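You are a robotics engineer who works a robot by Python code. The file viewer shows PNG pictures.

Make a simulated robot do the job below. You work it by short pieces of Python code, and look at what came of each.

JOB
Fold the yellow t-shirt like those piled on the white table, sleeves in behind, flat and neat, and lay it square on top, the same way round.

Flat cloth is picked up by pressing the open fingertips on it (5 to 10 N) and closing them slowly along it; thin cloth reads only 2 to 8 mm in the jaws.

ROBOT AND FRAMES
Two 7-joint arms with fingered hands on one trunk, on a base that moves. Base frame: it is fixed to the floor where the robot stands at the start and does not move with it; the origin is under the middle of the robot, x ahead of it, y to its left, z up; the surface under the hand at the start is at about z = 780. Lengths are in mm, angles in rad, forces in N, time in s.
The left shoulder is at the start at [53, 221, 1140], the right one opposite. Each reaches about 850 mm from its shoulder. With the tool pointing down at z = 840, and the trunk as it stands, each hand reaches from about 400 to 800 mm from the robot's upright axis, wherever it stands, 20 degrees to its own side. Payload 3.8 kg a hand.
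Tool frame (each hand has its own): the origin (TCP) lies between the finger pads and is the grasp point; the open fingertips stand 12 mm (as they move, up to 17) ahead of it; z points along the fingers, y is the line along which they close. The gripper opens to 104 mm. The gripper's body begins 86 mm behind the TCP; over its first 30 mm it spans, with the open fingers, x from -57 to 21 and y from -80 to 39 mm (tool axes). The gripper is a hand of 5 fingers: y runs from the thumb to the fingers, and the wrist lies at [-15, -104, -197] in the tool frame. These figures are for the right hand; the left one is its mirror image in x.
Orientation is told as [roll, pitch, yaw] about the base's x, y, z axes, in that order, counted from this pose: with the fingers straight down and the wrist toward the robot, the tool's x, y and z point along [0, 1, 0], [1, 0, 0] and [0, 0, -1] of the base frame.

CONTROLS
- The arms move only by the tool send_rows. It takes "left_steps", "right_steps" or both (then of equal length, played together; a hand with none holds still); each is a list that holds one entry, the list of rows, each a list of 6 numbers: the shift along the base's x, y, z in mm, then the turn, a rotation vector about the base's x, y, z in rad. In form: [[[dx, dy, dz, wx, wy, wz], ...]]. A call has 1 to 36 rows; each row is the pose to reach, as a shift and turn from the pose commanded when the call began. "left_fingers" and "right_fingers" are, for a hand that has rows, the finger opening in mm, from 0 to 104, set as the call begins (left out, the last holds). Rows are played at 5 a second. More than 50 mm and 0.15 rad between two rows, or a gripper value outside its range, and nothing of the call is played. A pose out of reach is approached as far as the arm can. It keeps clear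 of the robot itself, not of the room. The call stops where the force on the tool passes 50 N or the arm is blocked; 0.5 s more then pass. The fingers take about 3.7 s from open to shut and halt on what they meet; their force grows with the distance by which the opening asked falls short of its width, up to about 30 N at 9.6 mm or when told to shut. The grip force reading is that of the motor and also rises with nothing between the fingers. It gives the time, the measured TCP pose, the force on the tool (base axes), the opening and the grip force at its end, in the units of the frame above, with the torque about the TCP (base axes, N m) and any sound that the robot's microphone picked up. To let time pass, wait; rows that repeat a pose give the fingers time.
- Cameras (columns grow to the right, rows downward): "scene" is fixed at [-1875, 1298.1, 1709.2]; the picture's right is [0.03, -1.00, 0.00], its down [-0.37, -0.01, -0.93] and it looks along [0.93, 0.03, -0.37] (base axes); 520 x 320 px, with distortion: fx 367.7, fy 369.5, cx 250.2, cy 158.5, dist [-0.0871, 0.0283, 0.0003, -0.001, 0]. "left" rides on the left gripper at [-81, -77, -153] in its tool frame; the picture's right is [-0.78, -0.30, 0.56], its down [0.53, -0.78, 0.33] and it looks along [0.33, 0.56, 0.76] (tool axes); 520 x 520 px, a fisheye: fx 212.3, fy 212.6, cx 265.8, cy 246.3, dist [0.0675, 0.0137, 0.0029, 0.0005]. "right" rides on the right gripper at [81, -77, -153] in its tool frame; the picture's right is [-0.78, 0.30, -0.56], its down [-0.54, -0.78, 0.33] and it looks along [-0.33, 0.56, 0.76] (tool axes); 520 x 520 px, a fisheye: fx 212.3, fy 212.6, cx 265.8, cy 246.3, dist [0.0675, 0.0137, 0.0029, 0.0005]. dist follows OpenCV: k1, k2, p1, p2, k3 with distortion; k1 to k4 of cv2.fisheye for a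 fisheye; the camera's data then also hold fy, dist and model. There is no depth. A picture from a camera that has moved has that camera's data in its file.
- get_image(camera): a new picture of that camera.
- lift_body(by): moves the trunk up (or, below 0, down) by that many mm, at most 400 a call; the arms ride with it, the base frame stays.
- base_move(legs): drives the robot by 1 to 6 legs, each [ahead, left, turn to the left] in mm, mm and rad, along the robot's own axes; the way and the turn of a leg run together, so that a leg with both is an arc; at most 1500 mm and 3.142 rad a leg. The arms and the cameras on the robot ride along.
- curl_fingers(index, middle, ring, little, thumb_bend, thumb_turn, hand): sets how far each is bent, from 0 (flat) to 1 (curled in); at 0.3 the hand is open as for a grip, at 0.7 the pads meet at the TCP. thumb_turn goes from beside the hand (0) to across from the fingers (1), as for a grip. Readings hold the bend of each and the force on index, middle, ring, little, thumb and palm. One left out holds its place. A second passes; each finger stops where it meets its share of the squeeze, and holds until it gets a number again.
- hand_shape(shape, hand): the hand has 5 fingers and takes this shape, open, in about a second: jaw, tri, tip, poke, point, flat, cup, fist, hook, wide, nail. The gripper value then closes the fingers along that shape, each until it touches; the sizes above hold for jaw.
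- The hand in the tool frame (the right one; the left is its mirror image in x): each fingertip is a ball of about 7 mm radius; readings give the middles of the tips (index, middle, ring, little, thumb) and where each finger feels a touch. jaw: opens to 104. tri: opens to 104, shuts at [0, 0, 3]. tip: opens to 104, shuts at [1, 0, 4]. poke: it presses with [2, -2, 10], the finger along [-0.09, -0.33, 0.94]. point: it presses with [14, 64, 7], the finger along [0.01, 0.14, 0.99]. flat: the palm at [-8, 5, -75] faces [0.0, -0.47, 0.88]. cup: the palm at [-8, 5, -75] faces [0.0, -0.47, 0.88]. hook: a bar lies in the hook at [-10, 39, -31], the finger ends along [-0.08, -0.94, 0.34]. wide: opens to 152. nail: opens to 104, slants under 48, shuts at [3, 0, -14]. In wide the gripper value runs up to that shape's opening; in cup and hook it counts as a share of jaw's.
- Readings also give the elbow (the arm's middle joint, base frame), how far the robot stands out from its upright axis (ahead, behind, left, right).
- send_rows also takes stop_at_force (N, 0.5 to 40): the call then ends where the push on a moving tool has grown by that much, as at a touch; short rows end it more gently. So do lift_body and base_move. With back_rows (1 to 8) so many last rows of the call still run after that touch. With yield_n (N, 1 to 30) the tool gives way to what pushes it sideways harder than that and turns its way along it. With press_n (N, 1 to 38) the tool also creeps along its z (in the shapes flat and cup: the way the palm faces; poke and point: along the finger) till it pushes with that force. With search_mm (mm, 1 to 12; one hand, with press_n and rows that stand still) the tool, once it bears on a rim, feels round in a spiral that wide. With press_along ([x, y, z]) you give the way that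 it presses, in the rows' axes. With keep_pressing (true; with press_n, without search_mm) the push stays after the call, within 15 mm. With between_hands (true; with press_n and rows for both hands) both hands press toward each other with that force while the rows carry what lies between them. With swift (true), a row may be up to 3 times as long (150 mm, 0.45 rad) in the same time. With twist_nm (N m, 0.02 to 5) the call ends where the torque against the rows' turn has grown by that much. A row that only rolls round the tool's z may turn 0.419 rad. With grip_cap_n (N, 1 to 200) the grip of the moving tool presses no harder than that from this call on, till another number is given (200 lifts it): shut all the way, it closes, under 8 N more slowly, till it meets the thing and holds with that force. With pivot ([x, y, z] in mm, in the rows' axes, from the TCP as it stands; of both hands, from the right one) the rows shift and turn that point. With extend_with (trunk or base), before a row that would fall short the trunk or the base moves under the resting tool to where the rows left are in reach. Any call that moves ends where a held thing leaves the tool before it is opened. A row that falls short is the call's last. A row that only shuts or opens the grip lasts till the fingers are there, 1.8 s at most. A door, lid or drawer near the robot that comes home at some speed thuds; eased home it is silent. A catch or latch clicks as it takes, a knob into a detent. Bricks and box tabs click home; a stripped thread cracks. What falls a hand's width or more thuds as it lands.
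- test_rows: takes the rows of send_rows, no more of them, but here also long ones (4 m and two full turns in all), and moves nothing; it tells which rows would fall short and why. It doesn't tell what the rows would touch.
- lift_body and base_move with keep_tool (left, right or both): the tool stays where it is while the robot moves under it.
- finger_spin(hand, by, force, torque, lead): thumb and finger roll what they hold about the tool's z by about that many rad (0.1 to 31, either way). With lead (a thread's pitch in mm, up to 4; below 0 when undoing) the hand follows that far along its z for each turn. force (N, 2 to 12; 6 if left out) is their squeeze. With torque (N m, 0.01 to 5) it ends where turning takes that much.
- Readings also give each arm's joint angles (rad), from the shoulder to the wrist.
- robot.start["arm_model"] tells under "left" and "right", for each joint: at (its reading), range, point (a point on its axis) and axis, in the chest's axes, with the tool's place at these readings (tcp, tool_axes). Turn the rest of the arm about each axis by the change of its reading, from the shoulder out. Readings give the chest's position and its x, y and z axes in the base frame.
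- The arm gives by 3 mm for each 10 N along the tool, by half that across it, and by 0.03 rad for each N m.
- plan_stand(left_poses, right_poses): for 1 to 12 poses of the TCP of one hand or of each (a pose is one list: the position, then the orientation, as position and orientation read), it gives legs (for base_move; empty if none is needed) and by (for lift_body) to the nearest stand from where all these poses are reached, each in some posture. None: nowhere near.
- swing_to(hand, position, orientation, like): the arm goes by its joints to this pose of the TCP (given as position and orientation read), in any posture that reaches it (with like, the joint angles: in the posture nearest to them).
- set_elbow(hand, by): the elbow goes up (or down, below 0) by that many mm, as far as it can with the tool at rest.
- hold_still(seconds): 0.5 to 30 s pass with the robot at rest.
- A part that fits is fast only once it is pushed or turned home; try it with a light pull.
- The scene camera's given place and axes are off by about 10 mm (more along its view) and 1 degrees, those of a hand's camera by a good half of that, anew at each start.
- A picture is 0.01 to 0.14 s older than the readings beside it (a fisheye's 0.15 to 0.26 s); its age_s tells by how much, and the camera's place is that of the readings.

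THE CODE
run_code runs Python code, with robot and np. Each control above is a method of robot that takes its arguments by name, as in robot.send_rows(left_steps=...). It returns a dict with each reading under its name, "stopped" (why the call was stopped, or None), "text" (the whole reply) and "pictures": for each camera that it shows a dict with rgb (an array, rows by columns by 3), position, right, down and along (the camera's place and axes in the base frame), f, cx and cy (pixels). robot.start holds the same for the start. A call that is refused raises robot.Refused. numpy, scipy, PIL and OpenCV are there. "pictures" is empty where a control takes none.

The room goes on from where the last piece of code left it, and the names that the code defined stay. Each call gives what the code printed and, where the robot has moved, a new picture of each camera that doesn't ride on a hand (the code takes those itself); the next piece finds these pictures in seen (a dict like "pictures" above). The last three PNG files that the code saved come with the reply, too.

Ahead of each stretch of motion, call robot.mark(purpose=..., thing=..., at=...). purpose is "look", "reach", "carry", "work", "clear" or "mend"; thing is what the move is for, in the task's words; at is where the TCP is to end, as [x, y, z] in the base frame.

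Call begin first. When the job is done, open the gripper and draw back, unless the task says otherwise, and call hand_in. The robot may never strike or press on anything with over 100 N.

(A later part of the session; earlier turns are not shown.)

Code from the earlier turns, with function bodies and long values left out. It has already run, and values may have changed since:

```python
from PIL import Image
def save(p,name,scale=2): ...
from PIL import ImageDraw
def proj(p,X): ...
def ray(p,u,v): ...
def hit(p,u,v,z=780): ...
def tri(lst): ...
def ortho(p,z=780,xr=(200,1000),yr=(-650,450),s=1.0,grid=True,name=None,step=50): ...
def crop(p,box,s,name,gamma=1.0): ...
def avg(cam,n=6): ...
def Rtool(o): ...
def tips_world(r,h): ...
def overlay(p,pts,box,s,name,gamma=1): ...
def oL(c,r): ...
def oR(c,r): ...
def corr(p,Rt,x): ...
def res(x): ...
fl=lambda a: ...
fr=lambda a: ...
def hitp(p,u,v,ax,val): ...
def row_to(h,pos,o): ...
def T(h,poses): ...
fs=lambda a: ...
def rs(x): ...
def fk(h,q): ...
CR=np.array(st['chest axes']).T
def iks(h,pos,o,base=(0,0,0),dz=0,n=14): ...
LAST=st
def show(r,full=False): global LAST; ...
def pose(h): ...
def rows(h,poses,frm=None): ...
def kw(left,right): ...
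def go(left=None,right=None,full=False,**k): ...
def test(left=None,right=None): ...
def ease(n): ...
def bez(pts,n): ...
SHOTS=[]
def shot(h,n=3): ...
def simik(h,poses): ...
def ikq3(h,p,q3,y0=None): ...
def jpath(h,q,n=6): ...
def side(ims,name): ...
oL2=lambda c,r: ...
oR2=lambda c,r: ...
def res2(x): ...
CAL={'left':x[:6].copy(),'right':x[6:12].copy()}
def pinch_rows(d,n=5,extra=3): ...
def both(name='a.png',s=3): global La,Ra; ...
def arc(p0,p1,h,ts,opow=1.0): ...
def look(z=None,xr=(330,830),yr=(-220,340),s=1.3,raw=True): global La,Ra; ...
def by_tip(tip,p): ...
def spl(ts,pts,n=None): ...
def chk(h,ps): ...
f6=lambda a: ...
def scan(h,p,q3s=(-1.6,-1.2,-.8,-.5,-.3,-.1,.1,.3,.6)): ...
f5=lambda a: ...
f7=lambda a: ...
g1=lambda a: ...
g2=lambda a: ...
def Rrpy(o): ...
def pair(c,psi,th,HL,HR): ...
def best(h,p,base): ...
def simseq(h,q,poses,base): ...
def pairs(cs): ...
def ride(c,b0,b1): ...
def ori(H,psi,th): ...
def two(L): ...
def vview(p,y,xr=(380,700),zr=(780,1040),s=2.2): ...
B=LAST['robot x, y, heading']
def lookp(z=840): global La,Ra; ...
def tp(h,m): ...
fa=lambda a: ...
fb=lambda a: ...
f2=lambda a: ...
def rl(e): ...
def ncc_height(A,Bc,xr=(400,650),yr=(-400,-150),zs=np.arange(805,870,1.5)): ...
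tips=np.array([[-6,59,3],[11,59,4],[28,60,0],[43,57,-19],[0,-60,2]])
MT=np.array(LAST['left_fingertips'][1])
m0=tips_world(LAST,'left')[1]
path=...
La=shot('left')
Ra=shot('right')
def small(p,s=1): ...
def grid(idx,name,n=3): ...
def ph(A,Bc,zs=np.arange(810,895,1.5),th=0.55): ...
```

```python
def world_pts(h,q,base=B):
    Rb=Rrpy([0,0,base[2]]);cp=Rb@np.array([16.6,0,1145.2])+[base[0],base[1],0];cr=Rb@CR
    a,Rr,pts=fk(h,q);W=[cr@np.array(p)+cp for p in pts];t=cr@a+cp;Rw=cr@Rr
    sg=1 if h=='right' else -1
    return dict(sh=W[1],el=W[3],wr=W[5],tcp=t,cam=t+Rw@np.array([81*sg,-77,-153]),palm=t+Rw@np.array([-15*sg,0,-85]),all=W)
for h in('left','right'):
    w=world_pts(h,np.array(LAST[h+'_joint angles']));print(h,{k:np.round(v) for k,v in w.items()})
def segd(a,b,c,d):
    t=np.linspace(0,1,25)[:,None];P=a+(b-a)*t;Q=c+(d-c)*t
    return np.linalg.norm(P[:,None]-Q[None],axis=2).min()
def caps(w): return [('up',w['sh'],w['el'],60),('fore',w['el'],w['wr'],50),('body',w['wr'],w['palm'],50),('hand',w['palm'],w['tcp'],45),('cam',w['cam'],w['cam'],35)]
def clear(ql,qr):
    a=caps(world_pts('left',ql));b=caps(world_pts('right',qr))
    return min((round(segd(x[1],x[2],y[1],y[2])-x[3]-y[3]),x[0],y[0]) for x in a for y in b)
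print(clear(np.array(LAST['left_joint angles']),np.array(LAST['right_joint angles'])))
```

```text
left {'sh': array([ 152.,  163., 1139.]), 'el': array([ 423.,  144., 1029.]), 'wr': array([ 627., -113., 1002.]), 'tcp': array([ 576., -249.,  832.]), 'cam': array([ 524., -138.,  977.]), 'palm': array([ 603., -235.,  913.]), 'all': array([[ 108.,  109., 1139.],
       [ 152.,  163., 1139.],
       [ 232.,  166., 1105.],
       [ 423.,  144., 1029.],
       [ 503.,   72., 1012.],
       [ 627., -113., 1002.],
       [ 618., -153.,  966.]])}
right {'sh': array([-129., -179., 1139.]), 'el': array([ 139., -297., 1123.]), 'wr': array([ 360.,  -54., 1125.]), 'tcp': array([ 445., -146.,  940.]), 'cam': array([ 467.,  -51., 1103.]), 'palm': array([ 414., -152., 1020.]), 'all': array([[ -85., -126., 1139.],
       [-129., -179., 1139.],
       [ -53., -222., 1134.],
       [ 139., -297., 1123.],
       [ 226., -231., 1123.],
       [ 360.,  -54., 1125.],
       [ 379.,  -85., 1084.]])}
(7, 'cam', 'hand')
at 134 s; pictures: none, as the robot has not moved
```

```python
print(La['raw']['position'],np.round(CAL['left'],3),np.round(CAL['right'],3))
ql=np.array(LAST['left_joint angles']);qr=np.array(LAST['right_joint angles'])
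def simboth(L,R,every=1):
    sl=simseq('left',ql,L,B);sr=simseq('right',qr,R,B)
    for i in range(0,len(L),every):
        wl=world_pts('left',sl[i][0]);wr=world_pts('right',sr[i][0])
        print(i,'L',sl[i][0].round(2),sl[i][1],sl[i][2:], 'cam',wl['cam'].round(),'| R',sr[i][0].round(2),sr[i][1],sr[i][2:],'wr',wr['wr'].round(),clear(sl[i][0],sr[i][0]))
    return sl,sr
np.set_printoptions(legacy='1.25',suppress=True,linewidth=250)
pl=pose('left');pr=pose('right')
Lh=np.array([535,-325,905,0,0,-0.9]);Lf=np.array([455,-325,850,0,0,-0.9])
for Rr_ in ([320,-130,870,0.2,-0.05,-1.28],[320,-160,860,0.3,-0.4,-1.2],[330,-200,860,0.45,-0.3,-1.0]):
    L=bez([pl,pl+[0,5,60,0,0,0],Lh],8)+bez([Lh,Lf],2)
    R=bez([pr,Rr_],6)+[np.array(Rr_)]*4
    print(Rr_);simboth(L,R)
```

```text
[ 522.8 -137.7  975.5] [ 5.395 16.089 15.521  0.012 -0.003 -0.013] [ -0.38  -11.247  -7.523  -0.004   0.001   0.02 ]
[320, -130, 870, 0.2, -0.05, -1.28]
0 L [ 1.2   0.67 -1.04  1.08  1.82 -0.99 -0.83] [ 424.  148. 1032.] (0.0, 0.0) cam [ 522. -138.  985.] | R [ 1.64 -0.14 -1.57  1.52  0.82 -1.85  2.22] [ 135. -305. 1118.] (0.0, 0.0) wr [ 345.  -51. 1116.] (26, 'cam', 'hand')
1 L [ 1.22  0.7  -1.05  1.13  1.79 -0.98 -0.76] [ 427.  153. 1037.] (0.0, 0.0) cam [ 517. -142.  998.] | R [ 1.62 -0.11 -1.59  1.61  0.82 -1.88  2.27] [ 129. -314. 1110.] (0.0, 0.0) wr [ 323.  -48. 1104.] (39, 'fore', 'cam')
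2 L [ 1.25  0.72 -1.08  1.21  1.72 -0.94 -0.62] [ 429.  158. 1044.] (0.0, 0.0) cam [ 506. -153. 1013.] | R [ 1.59 -0.07 -1.62  1.72  0.81 -1.91  2.34] [ 123. -324. 1101.] (0.0, 0.0) wr [ 297.  -44. 1090.] (46, 'fore', 'cam')
3 L [ 1.29  0.74 -1.14  1.3   1.6  -0.89 -0.38] [ 432.  161. 1054.] (0.0, 0.0) cam [ 489. -174. 1027.] | R [ 1.56 -0.03 -1.65  1.82  0.79 -1.94  2.41] [ 117. -331. 1092.] (0.0, 0.0) wr [ 272.  -41. 1075.] (55, 'fore', 'cam')
4 L [ 1.36  0.73 -1.22  1.38  1.4  -0.87 -0.06] [ 436.  156. 1066.] (0.0, 0.0) cam [ 467. -206. 1039.] | R [ 1.54 -0.01 -1.68  1.89  0.78 -1.97  2.46] [ 112. -336. 1083.] (0.0, 0.0) wr [ 250.  -38. 1063.] (61, 'fore', 'cam')
5 L [ 1.42  0.69 -1.29  1.42  1.2  -0.92  0.28] [ 437.  139. 1076.] (0.0, 0.0) cam [ 447. -245. 1049.] | R [ 1.52  0.01 -1.7   1.94  0.77 -1.98  2.5 ] [ 109. -339. 1078.] (0.0, 0.0) wr [ 236.  -36. 1055.] (61, 'fore', 'cam')
6 L [ 1.47  0.61 -1.33  1.41  1.05 -1.02  0.53] [ 436.  114. 1083.] (0.0, 0.0) cam [ 432. -284. 1055.] | R [ 1.52  0.01 -1.7   1.94  0.77 -1.98  2.5 ] [ 109. -339. 1078.] (0.0, 0.0) wr [ 236.  -36. 1055.] (48, 'fore', 'cam')
7 L [ 1.5   0.53 -1.36  1.37  0.97 -1.11  0.69] [ 432.   91. 1088.] (0.0, 0.0) cam [ 424. -315. 1058.] | R [ 1.52  0.01 -1.7   1.94  0.77 -1.98  2.5 ] [ 109. -339. 1078.] (0.0, 0.0) wr [ 236.  -36. 1055.] (38, 'fore', 'cam')
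8 L [ 1.45  0.54 -1.39  1.5   0.88 -1.12  0.82] [ 430.   95. 1075.] (0.0, 0.0) cam [ 384. -315. 1031.] | R [ 1.52  0.01 -1.7   1.94  0.77 -1.98  2.5 ] [ 109. -339. 1078.] (0.0, 0.0) wr [ 236.  -36. 1055.] (17, 'fore', 'cam')
9 L [ 1.41  0.53 -1.43  1.59  0.79 -1.14  0.95] [ 426.   94. 1061.] (0.0, 0.0) cam [ 344. -315. 1003.] | R [ 1.52  0.01 -1.7   1.94  0.77 -1.98  2.5 ] [ 109. -339. 1078.] (0.0, 0.0) wr [ 236.  -36. 1055.] (-7, 'fore', 'cam')
[320, -160, 860, 0.3, -0.4, -1.2]
0 L [ 1.2   0.67 -1.04  1.08  1.82 -0.99 -0.83] [ 424.  148. 1032.] (0.0, 0.0) cam [ 522. -138.  985.] | R [ 1.65 -0.14 -1.6   1.54  0.8  -1.85  2.23] [ 134. -306. 1119.] (0.0, 0.0) wr [ 340.  -49. 1110.] (27, 'cam', 'hand')
1 L [ 1.22  0.7  -1.05  1.13  1.79 -0.98 -0.76] [ 427.  153. 1037.] (0.0, 0.0) cam [ 517. -142.  998.] | R [ 1.64 -0.1  -1.66  1.66  0.74 -1.88  2.3 ] [ 129. -317. 1114.] (0.0, 0.0) wr [ 310.  -43. 1087.] (41, 'fore', 'cam')
2 L [ 1.25  0.72 -1.08  1.21  1.72 -0.94 -0.62] [ 429.  158. 1044.] (0.0, 0.0) cam [ 506. -153. 1013.] | R [ 1.63 -0.06 -1.74  1.79  0.68 -1.92  2.38] [ 123. -326. 1108.] (0.0, 0.0) wr [ 275.  -38. 1059.] (57, 'fore', 'cam')
3 L [ 1.29  0.74 -1.14  1.3   1.6  -0.89 -0.38] [ 432.  161. 1054.] (0.0, 0.0) cam [ 489. -174. 1027.] | R [ 1.62 -0.04 -1.83  1.89  0.6  -1.97  2.47] [ 119. -331. 1102.] (0.0, 0.0) wr [ 240.  -34. 1030.] (79, 'fore', 'cam')
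4 L [ 1.36  0.73 -1.22  1.38  1.4  -0.87 -0.06] [ 436.  156. 1066.] (0.0, 0.0) cam [ 467. -206. 1039.] | R [ 1.68 -0.06 -1.95  1.97  0.62 -1.97  2.6 ] [ 123. -328. 1117.] (0.0, 0.0) wr [ 211.  -31. 1006.] (101, 'fore', 'cam')
5 L [ 1.42  0.69 -1.29  1.42  1.2  -0.92  0.28] [ 437.  139. 1076.] (0.0, 0.0) cam [ 447. -245. 1049.] | R [ 1.67 -0.07 -2.01  2.01  0.58 -2.01  2.65] [ 123. -327. 1113.] (0.0, 0.0) wr [191. -30. 989.] (110, 'up', 'cam')
6 L [ 1.47  0.61 -1.33  1.41  1.05 -1.02  0.53] [ 436.  114. 1083.] (0.0, 0.0) cam [ 432. -284. 1055.] | R [ 1.67 -0.07 -2.01  2.01  0.58 -2.01  2.65] [ 123. -327. 1113.] (0.0, 0.0) wr [191. -30. 989.] (99, 'up', 'cam')
7 L [ 1.5   0.53 -1.36  1.37  0.97 -1.11  0.69] [ 432.   91. 1088.] (0.0, 0.0) cam [ 424. -315. 1058.] | R [ 1.67 -0.07 -2.01  2.01  0.58 -2.01  2.65] [ 123. -327. 1113.] (0.0, 0.0) wr [191. -30. 989.] (88, 'up', 'cam')
8 L [ 1.45  0.54 -1.39  1.5   0.88 -1.12  0.82] [ 430.   95. 1075.] (0.0, 0.0) cam [ 384. -315. 1031.] | R [ 1.67 -0.07 -2.01  2.01  0.58 -2.01  2.65] [ 123. -327. 1113.] (0.0, 0.0) wr [191. -30. 989.] (75, 'fore', 'cam')
9 L [ 1.41  0.53 -1.43  1.59  0.79 -1.14  0.95] [ 426.   94. 1061.] (0.0, 0.0) cam [ 344. -315. 1003.] | R [ 1.67 -0.07 -2.01  2.01  0.58 -2.01  2.65] [ 123. -327. 1113.] (0.0, 0.0) wr [191. -30. 989.] (51, 'fore', 'cam')
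[330, -200, 860, 0.45, -0.3, -1.0]
0 L [ 1.2   0.67 -1.04  1.08  1.82 -0.99 -0.83] [ 424.  148. 1032.] (0.0, 0.0) cam [ 522. -138.  985.] | R [ 1.65 -0.1  -1.6   1.57  0.79 -1.82  2.22] [ 130. -315. 1118.] (0.0, 0.0) wr [ 336.  -58. 1110.] (26, 'cam', 'hand')
1 L [ 1.22  0.7  -1.05  1.13  1.79 -0.98 -0.76] [ 427.  153. 1037.] (0.0, 0.0) cam [ 517. -142.  998.] | R [ 1.64 -0.01 -1.65  1.73  0.72 -1.79  2.27] [ 115. -339. 1113.] (0.0, 0.0) wr [ 301.  -69. 1088.] (53, 'cam', 'hand')
2 L [ 1.25  0.72 -1.08  1.21  1.72 -0.94 -0.62] [ 429.  158. 1044.] (0.0, 0.0) cam [ 506. -153. 1013.] | R [ 1.63  0.1  -1.73  1.9   0.61 -1.75  2.33] [  96. -364. 1108.] (0.0, 0.0) wr [ 260.  -83. 1061.] (81, 'cam', 'hand')
3 L [ 1.29  0.74 -1.14  1.3   1.6  -0.89 -0.38] [ 432.  161. 1054.] (0.0, 0.0) cam [ 489. -174. 1027.] | R [ 1.63  0.2  -1.83  2.05  0.47 -1.71  2.39] [  75. -387. 1105.] (0.0, 0.0) wr [ 220. -100. 1033.] (103, 'cam', 'body')
4 L [ 1.36  0.73 -1.22  1.38  1.4  -0.87 -0.06] [ 436.  156. 1066.] (0.0, 0.0) cam [ 467. -206. 1039.] | R [ 1.63  0.28 -1.93  2.15  0.34 -1.67  2.44] [  56. -403. 1102.] (0.0, 0.0) wr [ 187. -116. 1009.] (117, 'cam', 'body')
5 L [ 1.42  0.69 -1.29  1.42  1.2  -0.92  0.28] [ 437.  139. 1076.] (0.0, 0.0) cam [ 447. -245. 1049.] | R [ 1.63  0.34 -2.    2.21  0.23 -1.64  2.47] [  43. -413. 1101.] (0.0, 0.0) wr [ 165. -127.  992.] (127, 'cam', 'body')
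6 L [ 1.47  0.61 -1.33  1.41  1.05 -1.02  0.53] [ 436.  114. 1083.] (0.0, 0.0) cam [ 432. -284. 1055.] | R [ 1.63  0.34 -2.    2.21  0.23 -1.64  2.47] [  43. -413. 1101.] (0.0, 0.0) wr [ 165. -127.  992.] (130, 'cam', 'body')
7 L [ 1.5   0.53 -1.36  1.37  0.97 -1.11  0.69] [ 432.   91. 1088.] (0.0, 0.0) cam [ 424. -315. 1058.] | R [ 1.63  0.34 -2.    2.21  0.23 -1.64  2.47] [  43. -413. 1101.] (0.0, 0.0) wr [ 165. -127.  992.] (126, 'fore', 'cam')
8 L [ 1.45  0.54 -1.39  1.5   0.88 -1.12  0.82] [ 430.   95. 1075.] (0.0, 0.0) cam [ 384. -315. 1031.] | R [ 1.63  0.34 -2.    2.21  0.23 -1.64  2.47] [  43. -413. 1101.] (0.0, 0.0) wr [ 165. -127.  992.] (98, 'cam', 'body')
9 L [ 1.41  0.53 -1.43  1.59  0.79 -1.14  0.95] [ 426.   94. 1061.] (0.0, 0.0) cam [ 344. -315. 1003.] | R [ 1.63  0.34 -2.    2.21  0.23 -1.64  2.47] [  43. -413. 1101.] (0.0, 0.0) wr [ 165. -127.  992.] (61, 'cam', 'body')
at 134 s; pictures: none, as the robot has not moved
```

```python
t0=tips_world(LAST,'left')[4];THl=np.array(LAST['left_fingertips'][4])
p1=by_tip(THl,[t0[0],t0[1]+2,t0[2]+1,-0.129,-0.27,-1.648])
p2=by_tip(THl,[t0[0],t0[1]+7,t0[2]+14,-0.125,-0.29,-1.63])
Lh=np.array([530,-322,908,0,0,-0.7])
L=spl([0,1,2,4,8,11],[pl,p1,p2,[570,-245,885,-0.1,-0.24,-1.45],[545,-295,915,-0.03,-0.08,-0.95],Lh])
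Re=np.array([325,-145,868,0.25,-0.25,-1.25])
R=bez([pr,Re],8)+[Re]*3
chk('left',L);chk('right',R);sl,sr=simboth(L,R);test(L,R)
for p in L:print((p[:3]+tips@Rtool(p[3:]).T)[[0,2,4]].round().tolist())
```

```text
left max step [18.328  0.146]
right max step [21.975  0.034]
0 L [ 1.14  0.69 -0.99  1.1   1.88 -0.96 -0.92] [ 421.  158. 1022.] (0.0, 0.0) cam [ 524. -124.  973.] | R [ 1.65 -0.15 -1.58  1.5   0.81 -1.84  2.21] [ 136. -302. 1120.] (0.0, 0.0) wr [ 348.  -50. 1116.] (20, 'cam', 'hand')
1 L [ 1.14  0.74 -0.97  1.16  1.89 -0.94 -0.89] [ 422.  171. 1025.] (0.0, 0.0) cam [ 522. -117.  984.] | R [ 1.64 -0.13 -1.61  1.57  0.79 -1.87  2.25] [ 133. -309. 1116.] (0.0, 0.0) wr [ 331.  -46. 1105.] (40, 'cam', 'hand')
2 L [ 1.16  0.79 -1.01  1.27  1.81 -0.87 -0.71] [ 425.  184. 1035.] (0.0, 0.0) cam [ 510. -125. 1004.] | R [ 1.63 -0.1  -1.64  1.66  0.77 -1.89  2.3 ] [ 129. -316. 1111.] (0.0, 0.0) wr [ 311.  -42. 1091.] (52, 'fore', 'cam')
3 L [ 1.21  0.84 -1.08  1.4   1.66 -0.8  -0.44] [ 429.  195. 1048.] (0.0, 0.0) cam [ 492. -141. 1022.] | R [ 1.61 -0.08 -1.68  1.74  0.74 -1.92  2.36] [ 125. -322. 1106.] (0.0, 0.0) wr [ 289.  -38. 1075.] (54, 'fore', 'cam')
4 L [ 1.28  0.86 -1.15  1.49  1.46 -0.78 -0.13] [ 432.  195. 1060.] (0.0, 0.0) cam [ 473. -164. 1036.] | R [ 1.6  -0.06 -1.73  1.82  0.71 -1.95  2.42] [ 121. -326. 1101.] (0.0, 0.0) wr [ 266.  -33. 1059.] (59, 'fore', 'cam')
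5 L [ 1.35  0.83 -1.22  1.54  1.24 -0.83  0.2 ] [ 436.  183. 1070.] (0.0, 0.0) cam [ 455. -198. 1049.] | R [ 1.59 -0.04 -1.77  1.88  0.68 -1.98  2.47] [ 119. -329. 1096.] (0.0, 0.0) wr [ 246.  -30. 1044.] (63, 'fore', 'cam')
6 L [ 1.4   0.76 -1.26  1.55  1.07 -0.93  0.47] [ 438.  161. 1076.] (0.0, 0.0) cam [ 441. -235. 1059.] | R [ 1.62 -0.05 -1.83  1.92  0.7  -1.98  2.54] [ 120. -329. 1103.] (0.0, 0.0) wr [ 230.  -27. 1032.] (68, 'fore', 'cam')
7 L [ 1.43  0.69 -1.28  1.53  0.96 -1.04  0.64] [ 438.  139. 1079.] (0.0, 0.0) cam [ 431. -267. 1064.] | R [ 1.61 -0.05 -1.86  1.95  0.68 -2.    2.57] [ 119. -330. 1100.] (0.0, 0.0) wr [ 218.  -25. 1024.] (71, 'fore', 'cam')
8 L [ 1.45  0.62 -1.3   1.5   0.9  -1.12  0.76] [ 436.  119. 1081.] (0.0, 0.0) cam [ 425. -292. 1065.] | R [ 1.61 -0.05 -1.86  1.95  0.68 -2.    2.57] [ 119. -330. 1100.] (0.0, 0.0) wr [ 218.  -25. 1024.] (64, 'fore', 'cam')
9 L [ 1.47  0.56 -1.31  1.46  0.86 -1.2   0.85] [ 433.  100. 1082.] (0.0, 0.0) cam [ 421. -315. 1065.] | R [ 1.61 -0.05 -1.86  1.95  0.68 -2.    2.57] [ 119. -330. 1100.] (0.0, 0.0) wr [ 218.  -25. 1024.] (57, 'fore', 'cam')
10 L [ 1.48  0.5  -1.32  1.41  0.84 -1.25  0.92] [ 429.   84. 1082.] (0.0, 0.0) cam [ 419. -334. 1061.] | R [ 1.61 -0.05 -1.86  1.95  0.68 -2.    2.57] [ 119. -330. 1100.] (0.0, 0.0) wr [ 218.  -25. 1024.] (50, 'fore', 'cam')
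every row is in reach
[[564.0, -303.0, 851.0], [598.0, -307.0, 849.0], [579.0, -189.0, 819.0]]
[[566.0, -297.0, 866.0], [600.0, -301.0, 865.0], [579.0, -184.0, 832.0]]
[[568.0, -299.0, 883.0], [603.0, -300.0, 882.0], [573.0, -185.0, 851.0]]
[[571.0, -303.0, 897.0], [605.0, -300.0, 897.0], [563.0, -188.0, 869.0]]
[[573.0, -311.0, 905.0], [606.0, -304.0, 906.0], [551.0, -196.0, 882.0]]
[[574.0, -323.0, 912.0], [606.0, -312.0, 913.0], [537.0, -212.0, 894.0]]
[[574.0, -336.0, 917.0], [605.0, -321.0, 918.0], [522.0, -230.0, 903.0]]
[[574.0, -347.0, 917.0], [603.0, -327.0, 919.0], [510.0, -247.0, 908.0]]
[[574.0, -354.0, 915.0], [600.0, -332.0, 917.0], [500.0, -260.0, 910.0]]
[[573.0, -359.0, 911.0], [597.0, -336.0, 914.0], [492.0, -272.0, 909.0]]
[[571.0, -365.0, 905.0], [594.0, -339.0, 908.0], [484.0, -283.0, 906.0]]
at 134 s; pictures: scene
```

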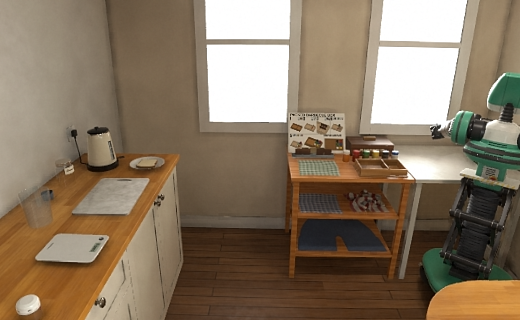

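```python
robot.mark(purpose='reach',thing='yellow t-shirt',at=[float(v) for v in Lh[:3]])
go(L,R)
La=shot('left');Ra=shot('right');save(La,'a.png');save(Ra,'b.png')
side([ortho(La,z=840,xr=(380,700),yr=(-440,-140),s=2.2,step=20),ortho(Ra,z=840,xr=(380,700),yr=(-440,-140),s=2.2,step=20)],'c.png')
print(La['position'],Ra['position'])
```

```text
t 136.6 stopped None base [-31.9, 27.4, -0.689] out [730.0, 380.0, 410.0, 340.0] chest [-19.8, 18.1, 1145.1] [0.7626, -0.6294, -0.1493]
left [530.2, -321.6, 907.2] [0.0, 0.002, -0.698] F [0.6, -0.4, -0.1] w 100.0 gf 0.1 ff [0.1, 0.0, 0.0, 0.1, 0.0, 0.1] 
    q [1.459, 0.494, -1.293, 1.407, 0.822, -1.26, 0.909] elbow [427.1, 82.9, 1077.0]
right [325.7, -145.0, 867.7] [0.253, -0.246, -1.253] F [0.8, 0.2, 0.1] w 91.6 gf 0.1 ff [0.0, 0.1, 0.0, 0.0, 0.0, 0.0] 
    q [1.595, -0.037, -1.843, 1.951, 0.665, -2.007, 2.559] elbow [115.9, -330.0, 1095.0]
[ 435.67  -340.187 1044.447] [ 322.006  -11.079 1015.933]
at 137 s; pictures: scene, a.png, b.png, c.png
```

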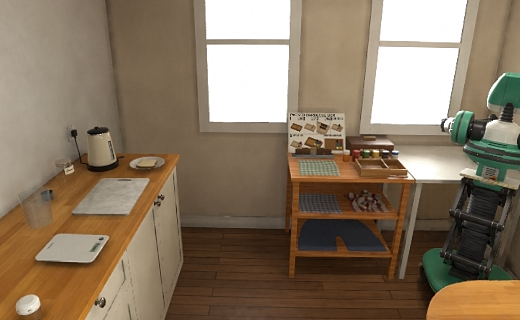

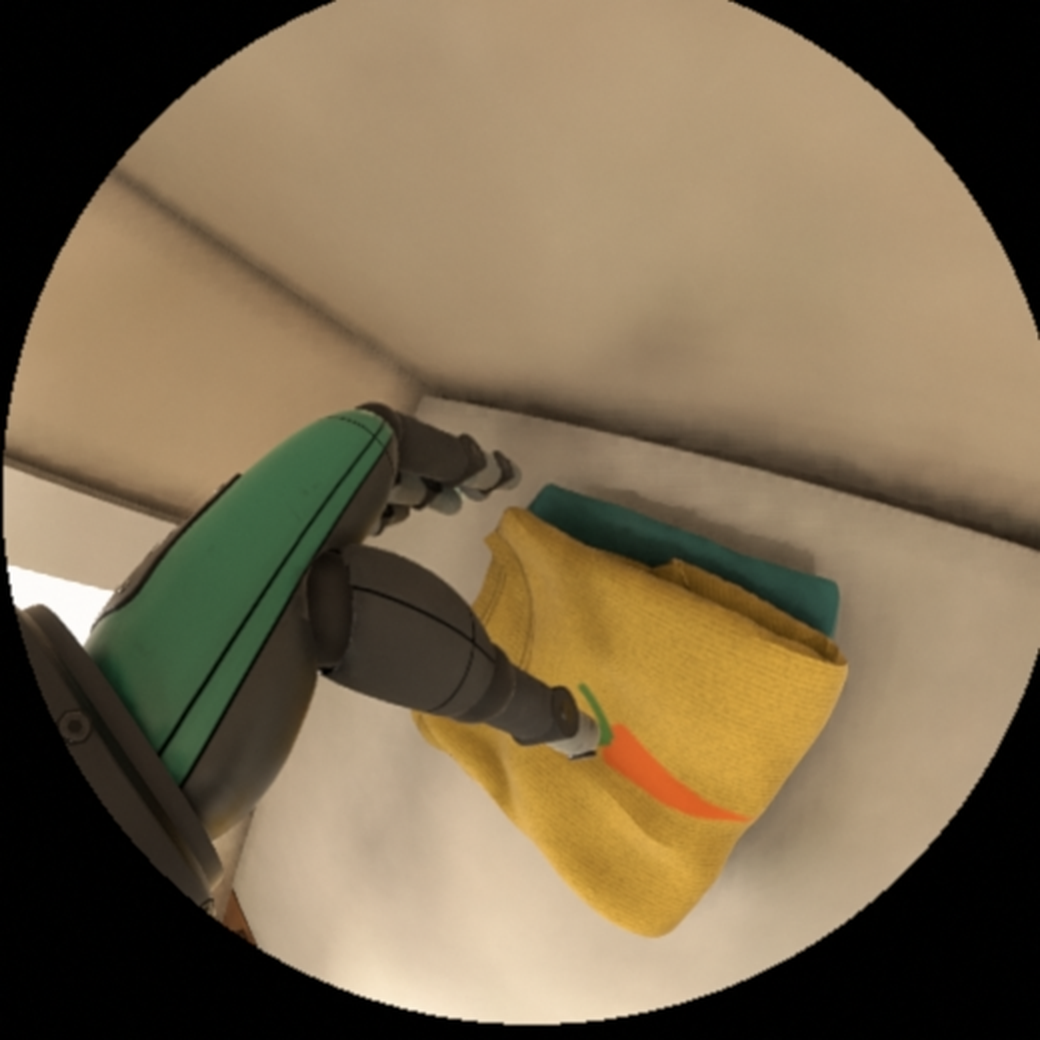

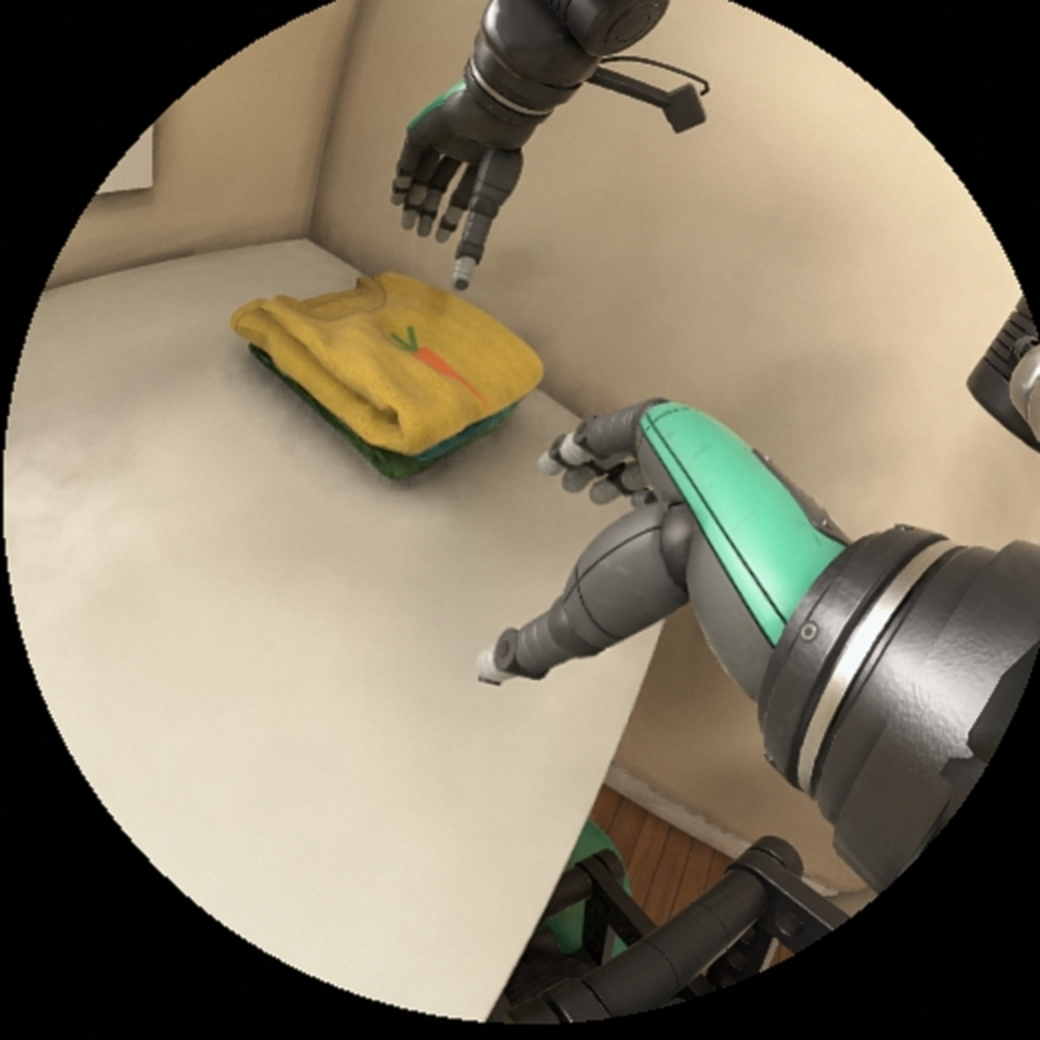

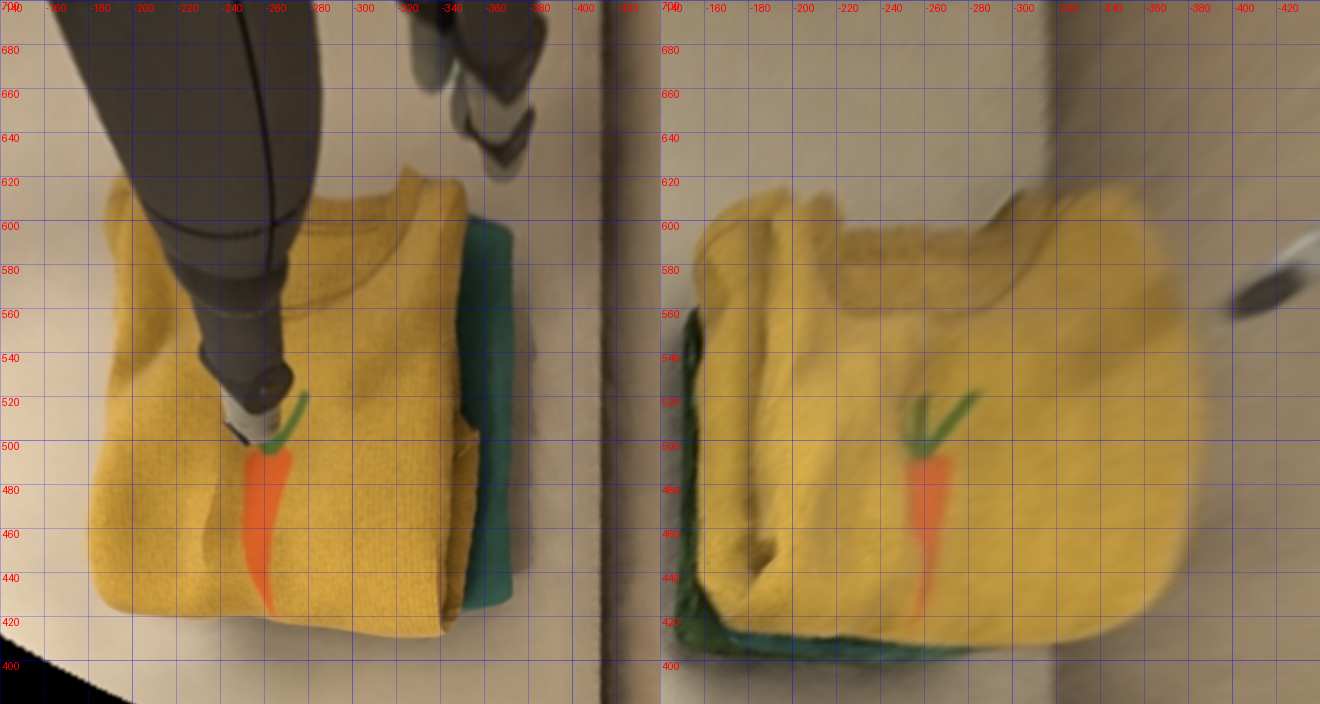

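```python
crop(La,(195,225,445,475),4,'a.png',0.85);crop(Ra,(105,120,285,250),7,'b.png',0.85)
crop(La,(300,265,435,350),9,'c.png',0.7)
```

```text
at 137 s; pictures: a.png, b.png, c.png
```

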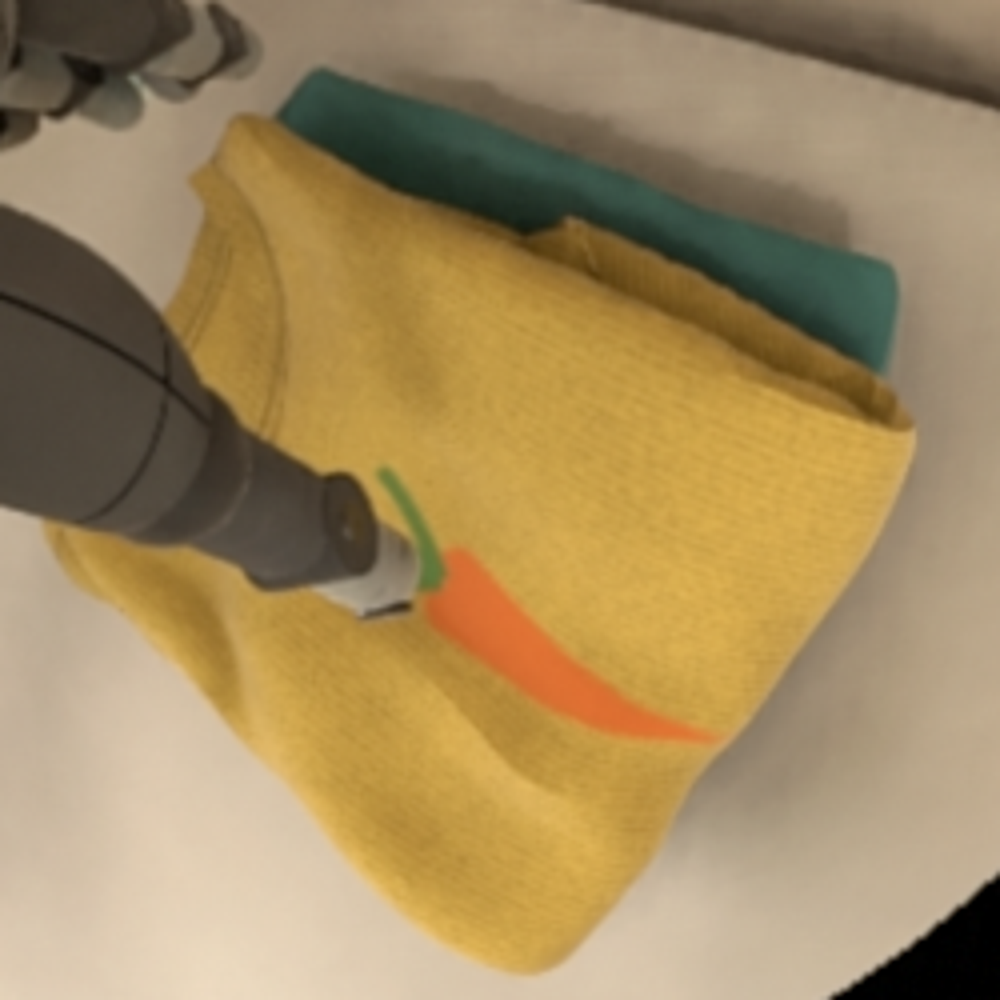

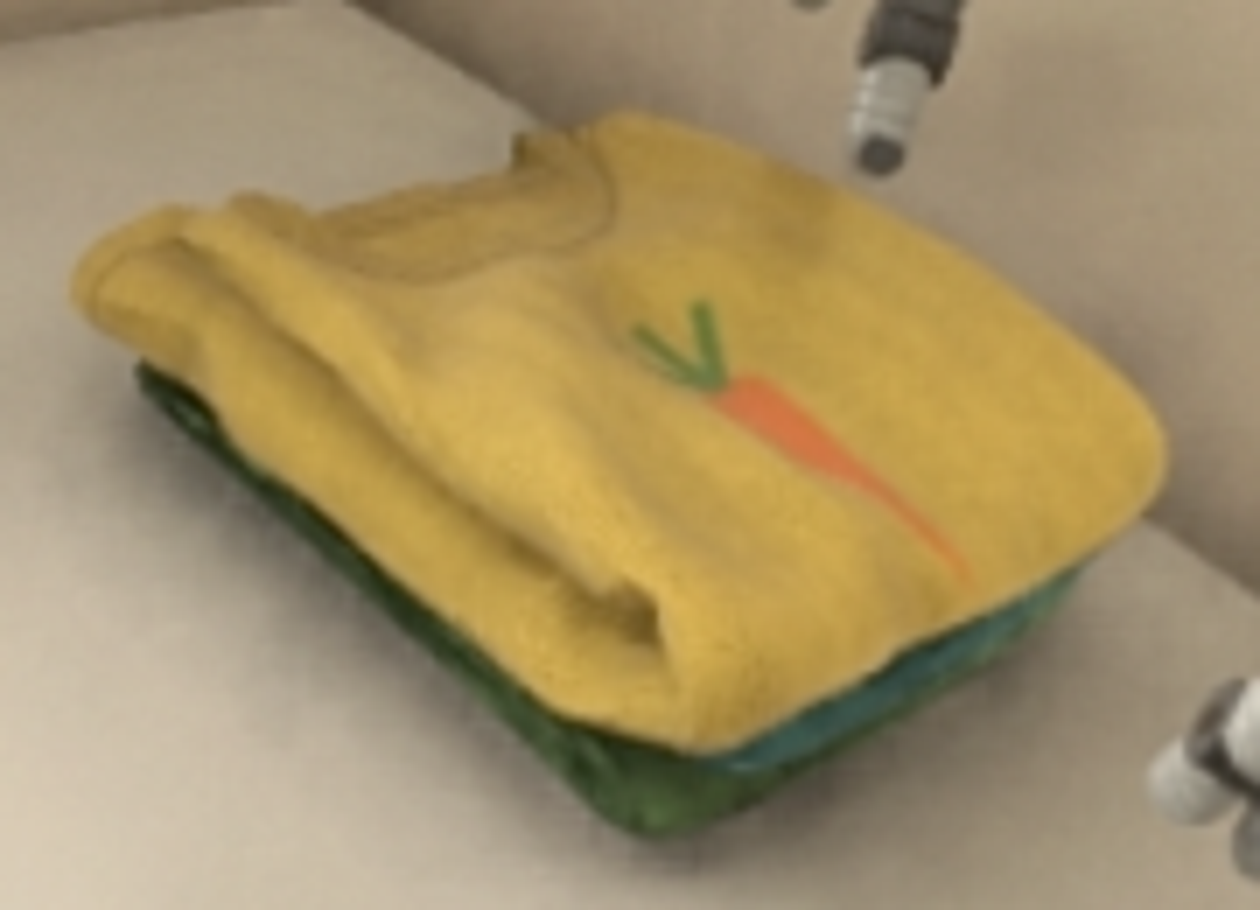

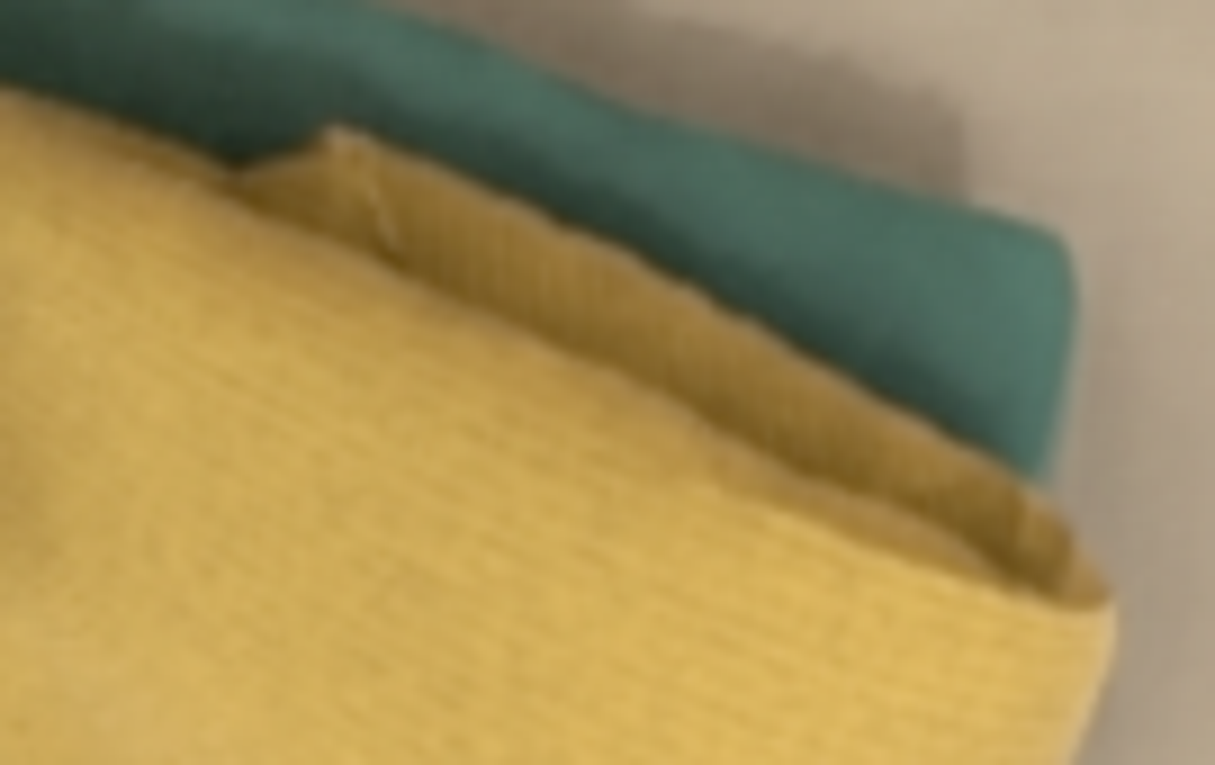

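```python
L1,R1=La,Ra
l=lambda u,v:(L1,195+u/4-0.5,225+v/4-0.5);r_=lambda u,v:(R1,105+u/7-0.5,120+v/7-0.5)
for n,a,b in[('carrot top wall',l(462,549),r_(757,377)),('leaf',l(385,468),r_(703,302)),('carrot top left',l(428,612),r_(712,402)),('collar tip',l(192,178),r_(520,135)),('carrot tip',l(722,740),r_(968,580)),('shoulder',l(240,118),r_(620,113)),('fold wall corner',l(912,432),r_(1165,445)),('thumb',l(385,600),r_(880,155))]:
    X,e=tri([a,b]);print(n,X.round(1),e)
print(tips_world(LAST,'left').round(1))
for z in(812,818):print('teal corners',hit(*l(322,68),z).round(),hit(*l(893,265),z).round(), 'flap',hit(*l(570,217),z+5).round())
print('table edge',hit(*l(700,32),779).round())
for z in(840,850,860,870):print(z,'left silhouette',[hit(*l(u,v),z).round()[:2].tolist() for u,v in[(45,530),(120,612),(250,745),(350,865),(450,948),(530,975)]])
for z in(800,810,820,830):print(z,'R lower left edge',[hit(*r_(u,v),z).round()[:2].tolist() for u,v in[(75,290),(140,352),(260,470),(400,600),(550,712),(700,755)]])
for z in(782,790):print(z,'green',[hit(*r_(u,v),z).round()[:2].tolist() for u,v in[(137,375),(400,620),(640,835)]])
ph(L1,R1,th=0.5)
```

```text
carrot top wall [ 492.9 -272.4  839.2] [0.5, 0.5]
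leaf [ 519.6 -280.8  842.5] [0.4, 0.4]
carrot top left [ 491.9 -254.3  839.3] [1.7, 1.7]
collar tip [ 633.7 -324.2  827.8] [0.7, 0.7]
carrot tip [ 419.4 -262.3  834.4] [0.1, 0.1]
shoulder [ 617.9 -348.9  837.6] [0.5, 0.5]
fold wall corner [ 415.  -340.7  848.3] [1.4, 1.4]
thumb [ 483.8 -276.9  900.5] [0.6, 0.6]
[[ 567.2 -361.3  903.7]
 [ 582.  -351.6  902.9]
 [ 593.  -338.7  906.5]
 [ 601.6 -324.8  926.5]
 [ 484.  -282.7  906.3]]
teal corners [ 615. -377.  812.] [ 428. -377.  812.] flap [ 511. -360.  817.]
teal corners [ 610. -376.  818.] [ 428. -376.  818.] flap [ 509. -359.  823.]
table edge [ 505. -434.  779.]
840 left silhouette [[620.0, -194.0], [577.0, -192.0], [519.0, -189.0], [478.0, -181.0], [445.0, -180.0], [426.0, -188.0]]
850 left silhouette [[611.0, -201.0], [570.0, -199.0], [515.0, -197.0], [476.0, -189.0], [445.0, -188.0], [427.0, -195.0]]
860 left silhouette [[602.0, -208.0], [563.0, -207.0], [511.0, -204.0], [474.0, -196.0], [444.0, -196.0], [427.0, -203.0]]
870 left silhouette [[593.0, -215.0], [557.0, -214.0], [506.0, -211.0], [472.0, -204.0], [444.0, -204.0], [427.0, -210.0]]
800 R lower left edge [[653.0, -192.0], [618.0, -191.0], [562.0, -188.0], [508.0, -186.0], [464.0, -189.0], [437.0, -206.0]]
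810 R lower left edge [[637.0, -184.0], [605.0, -183.0], [551.0, -180.0], [500.0, -178.0], [458.0, -181.0], [432.0, -197.0]]
820 R lower left edge [[622.0, -176.0], [591.0, -174.0], [540.0, -172.0], [491.0, -170.0], [451.0, -172.0], [426.0, -188.0]]
830 R lower left edge [[607.0, -167.0], [577.0, -166.0], [529.0, -164.0], [482.0, -162.0], [445.0, -164.0], [421.0, -179.0]]
782 green [[634.0, -200.0], [519.0, -196.0], [438.0, -194.0]]
790 green [[623.0, -193.0], [512.0, -190.0], [435.0, -187.0]]
       -185 -200 -215 -230 -245 -260 -275 -290 -305 -320 -335 -350 -365 -380
620       .    .    .    .  868  868    .  859    .    .    .    .    .    .
600       .    .    .    .  841  867    .    .    .  835    .    .    .    .
580       .    .  835  835    .    .    .    .  837  835    .    .    .    .
560       .  823  886    .    .    .    .  864  838    .    .  849    .    .
540       .  844    .    .    .    .    .    .    .    .    .    .    .    .
520       .  846    .    .    .    .    .    .  855  861    .    .    .    .
500       .  853    .  883    .    .  838  840    .  859    .    .    .    .
480       .  853    .  846    .    .  840    .    .    .    .    .  855    .
460       .  870    .  849  849  882    .    .    .  859    .  853  853    .
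440       .  870    .  843    .    .    .    .    .  858    .  852  853    .
420       .    .    .    .  823  825  825  826  831  835    .    .    .    .
at 137 s; pictures: none, as the robot has not moved
```

```python
ft=np.array(LAST['left_fingertips']);print(ft)
ql=np.array(LAST['left_joint angles']);qr=np.array(LAST['right_joint angles']);pl=pose('left');pr=pose('right')
o=[-0.16,-0.015,-0.22]
Pc=by_tip(ft[4],[460,-316,846]+o)
print(Pc.round(2));print((Pc[:3]+ft@Rtool(Pc[3:]).T).round(1))
Ph=Pc+[0,0,26,0,0,0];Pe=Pc+[0,-26,-3,0,0,0]
L=bez([pl,np.r_[Ph[:2],900,o],Ph],6)
chk('left',L);simboth(L+[Pc,Pe],[pr]*8);test(L+[Pc,Pe])
```

```text
[[ -6.6  53.9   3.4]
 [ 10.3  59.    4.2]
 [ 27.2  59.1   0.6]
 [ 43.4  56.7 -19.4]
 [  0.1 -60.4   1. ]]
[ 518.94 -329.12  847.91   -0.16   -0.02   -0.22]
[[ 570.  -347.8  846.4]
 [ 578.7 -332.7  843. ]
 [ 582.5 -315.9  843.9]
 [ 584.1 -296.6  861. ]
 [ 460.  -316.   846. ]]
left max step [8.071 0.14 ]
0 L [ 1.45  0.48 -1.29  1.42  0.78 -1.3   1.04] [ 426.   81. 1074.] (0.0, 0.0) cam [ 421. -343. 1061.] | R [ 1.6  -0.04 -1.85  1.95  0.67 -2.01  2.56] [ 118. -330. 1096.] (0.0, 0.0) wr [ 219.  -25. 1024.] (42, 'fore', 'cam')
1 L [ 1.43  0.47 -1.29  1.43  0.73 -1.34  1.2 ] [ 423.   77. 1069.] (0.0, 0.0) cam [ 424. -352. 1060.] | R [ 1.6  -0.04 -1.85  1.95  0.67 -2.01  2.56] [ 118. -330. 1096.] (0.0, 0.0) wr [ 219.  -25. 1024.] (36, 'fore', 'cam')
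2 L [ 1.41  0.45 -1.29  1.43  0.67 -1.38  1.34] [ 421.   73. 1064.] (0.0, 0.0) cam [ 427. -360. 1056.] | R [ 1.6  -0.04 -1.85  1.95  0.67 -2.01  2.56] [ 118. -330. 1096.] (0.0, 0.0) wr [ 219.  -25. 1024.] (28, 'fore', 'cam')
3 L [ 1.39  0.44 -1.29  1.43  0.64 -1.4   1.44] [ 418.   70. 1059.] (0.0, 0.0) cam [ 428. -364. 1050.] | R [ 1.6  -0.04 -1.85  1.95  0.67 -2.01  2.56] [ 118. -330. 1096.] (0.0, 0.0) wr [ 219.  -25. 1024.] (22, 'fore', 'cam')
4 L [ 1.38  0.43 -1.3   1.43  0.61 -1.41  1.49] [ 416.   69. 1055.] (0.0, 0.0) cam [ 429. -366. 1042.] | R [ 1.6  -0.04 -1.85  1.95  0.67 -2.01  2.56] [ 118. -330. 1096.] (0.0, 0.0) wr [ 219.  -25. 1024.] (17, 'fore', 'cam')
5 L [ 1.37  0.43 -1.3   1.42  0.6  -1.4   1.5 ] [ 416.   68. 1052.] (0.0, 0.0) cam [ 429. -366. 1037.] | R [ 1.6  -0.04 -1.85  1.95  0.67 -2.01  2.56] [ 118. -330. 1096.] (0.0, 0.0) wr [ 219.  -25. 1024.] (15, 'fore', 'cam')
6 L [ 1.34  0.42 -1.32  1.4   0.57 -1.35  1.52] [ 412.   68. 1042.] (0.0, 0.0) cam [ 429. -366. 1011.] | R [ 1.6  -0.04 -1.85  1.95  0.67 -2.01  2.56] [ 118. -330. 1096.] (0.0, 0.0) wr [ 219.  -25. 1024.] (8, 'fore', 'cam')
7 L [ 1.35  0.32 -1.33  1.26  0.57 -1.32  1.5 ] [ 402.   42. 1044.] (0.0, 0.0) cam [ 429. -392. 1008.] | R [ 1.6  -0.04 -1.85  1.95  0.67 -2.01  2.56] [ 118. -330. 1096.] (0.0, 0.0) wr [ 219.  -25. 1024.] (-1, 'fore', 'cam')
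every row is in reach
at 137 s; pictures: scene
```

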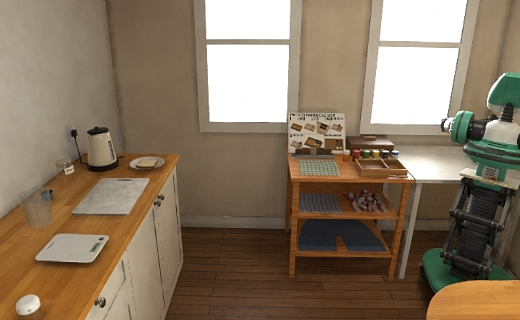

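```python
o=[-0.21,-0.02,-0.25]
Pc=by_tip(ft[4],[460,-314,846]+o)
print(Pc.round(2));print((Pc[:3]+ft@Rtool(Pc[3:]).T).round(1))
Ph=Pc+[0,0,26,0,0,0];Pe=Pc+[0,-26,-3,0,0,0]
L=bez([pl,np.r_[Ph[:2],900,o],Ph],6)
Re=pr+[-18,3,-22,0,0,0];R=bez([pr,Re],6)
chk('left',L);simboth(L+[Pc,Pe],R+[Re]*2);test(L+[Pc,Pe],R+[Re]*2)
```

```text
[ 518.52 -328.83  848.21   -0.21   -0.02   -0.25]
[[ 569.  -349.1  847.3]
 [ 578.1 -334.5  843.1]
 [ 582.4 -317.8  843.1]
 [ 584.8 -297.8  859.3]
 [ 460.  -314.   846. ]]
left max step [8.008 0.137]
0 L [ 1.44  0.49 -1.29  1.42  0.78 -1.29  1.04] [ 426.   83. 1073.] (0.0, 0.0) cam [ 422. -340. 1062.] | R [ 1.6  -0.04 -1.85  1.95  0.67 -2.01  2.57] [ 118. -330. 1095.] (0.0, 0.0) wr [ 217.  -25. 1021.] (46, 'fore', 'cam')
1 L [ 1.42  0.49 -1.28  1.44  0.73 -1.31  1.2 ] [ 425.   82. 1068.] (0.0, 0.0) cam [ 425. -347. 1061.] | R [ 1.59 -0.04 -1.87  1.96  0.67 -2.01  2.58] [ 118. -330. 1094.] (0.0, 0.0) wr [ 214.  -25. 1017.] (44, 'fore', 'cam')
2 L [ 1.4   0.48 -1.28  1.46  0.68 -1.34  1.34] [ 423.   82. 1061.] (0.0, 0.0) cam [ 427. -351. 1058.] | R [ 1.59 -0.04 -1.88  1.97  0.67 -2.01  2.6 ] [ 118. -330. 1093.] (0.0, 0.0) wr [ 210.  -24. 1013.] (43, 'fore', 'cam')
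3 L [ 1.37  0.47 -1.28  1.47  0.64 -1.35  1.44] [ 421.   81. 1055.] (0.0, 0.0) cam [ 428. -354. 1052.] | R [ 1.58 -0.04 -1.89  1.97  0.66 -2.01  2.62] [ 118. -329. 1091.] (0.0, 0.0) wr [ 206.  -23. 1008.] (42, 'fore', 'cam')
4 L [ 1.36  0.47 -1.28  1.47  0.61 -1.35  1.49] [ 419.   81. 1051.] (0.0, 0.0) cam [ 429. -355. 1045.] | R [ 1.58 -0.04 -1.9   1.98  0.66 -2.01  2.63] [ 118. -329. 1090.] (0.0, 0.0) wr [ 203.  -23. 1004.] (42, 'fore', 'cam')
5 L [ 1.35  0.47 -1.29  1.47  0.6  -1.34  1.5 ] [ 418.   81. 1048.] (0.0, 0.0) cam [ 429. -355. 1039.] | R [ 1.58 -0.05 -1.91  1.98  0.66 -2.01  2.64] [ 118. -329. 1089.] (0.0, 0.0) wr [ 201.  -22. 1002.] (42, 'fore', 'cam')
6 L [ 1.31  0.46 -1.31  1.44  0.57 -1.3   1.52] [ 415.   81. 1038.] (0.0, 0.0) cam [ 429. -355. 1013.] | R [ 1.58 -0.05 -1.91  1.98  0.66 -2.01  2.64] [ 118. -329. 1089.] (0.0, 0.0) wr [ 201.  -22. 1002.] (34, 'fore', 'cam')
7 L [ 1.33  0.37 -1.31  1.32  0.56 -1.27  1.5 ] [ 406.   55. 1040.] (0.0, 0.0) cam [ 429. -381. 1010.] | R [ 1.58 -0.05 -1.91  1.98  0.66 -2.01  2.64] [ 118. -329. 1089.] (0.0, 0.0) wr [ 201.  -22. 1002.] (26, 'fore', 'cam')
every row is in reach
at 137 s; pictures: scene
```

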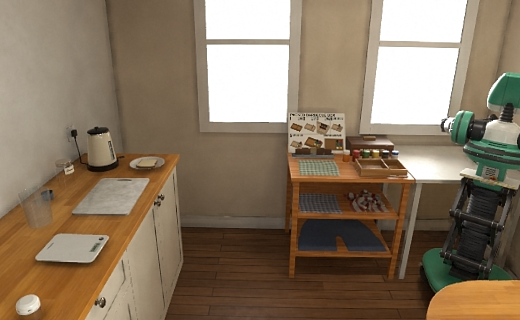

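```python
Ph=Pc+[0,0,9,0,0,0]
L=bez([pl,np.r_[Ph[:2],905,o],np.r_[Ph[:2],885,o],Ph],8);R=bez([pr,Re],8)
chk('left',L)
robot.mark(purpose='reach',thing='yellow t-shirt',at=[float(v) for v in Pc[:3]])
go(L,R)
print(tips_world(LAST,'left').round(1))
La=shot('left');Ra=shot('right');save(La,'a.png');crop(Ra,(95,100,295,250),6,'b.png',0.85)
```

```text
left max step [9.849 0.128]
t 139.3 stopped None base [-31.9, 27.4, -0.689] out [720.0, 380.0, 400.0, 340.0] chest [-19.7, 17.7, 1144.5] [0.7625, -0.6293, -0.1501]
left [519.5, -328.8, 857.3] [-0.208, -0.018, -0.256] F [0.5, -0.5, 0.2] w 100.0 gf 0.0 ff [0.1, 0.0, 0.1, 0.0, 0.0, 0.1] 
    q [1.333, 0.466, -1.3, 1.445, 0.59, -1.309, 1.499] elbow [416.1, 81.1, 1043.1]
right [306.9, -142.6, 846.1] [0.251, -0.255, -1.253] F [0.6, 0.1, 0.4] w 91.6 gf 0.0 ff [0.1, 0.0, 0.0, 0.0, 0.0, 0.0] 
    q [1.576, -0.045, -1.909, 1.981, 0.653, -2.016, 2.628] elbow [115.9, -328.2, 1087.0]
[[ 570.2 -349.2  855.5]
 [ 579.  -334.9  852.1]
 [ 583.5 -318.2  852.2]
 [ 585.9 -298.2  868.3]
 [ 461.1 -313.6  855.2]]
at 139 s; pictures: scene, a.png, b.png
```

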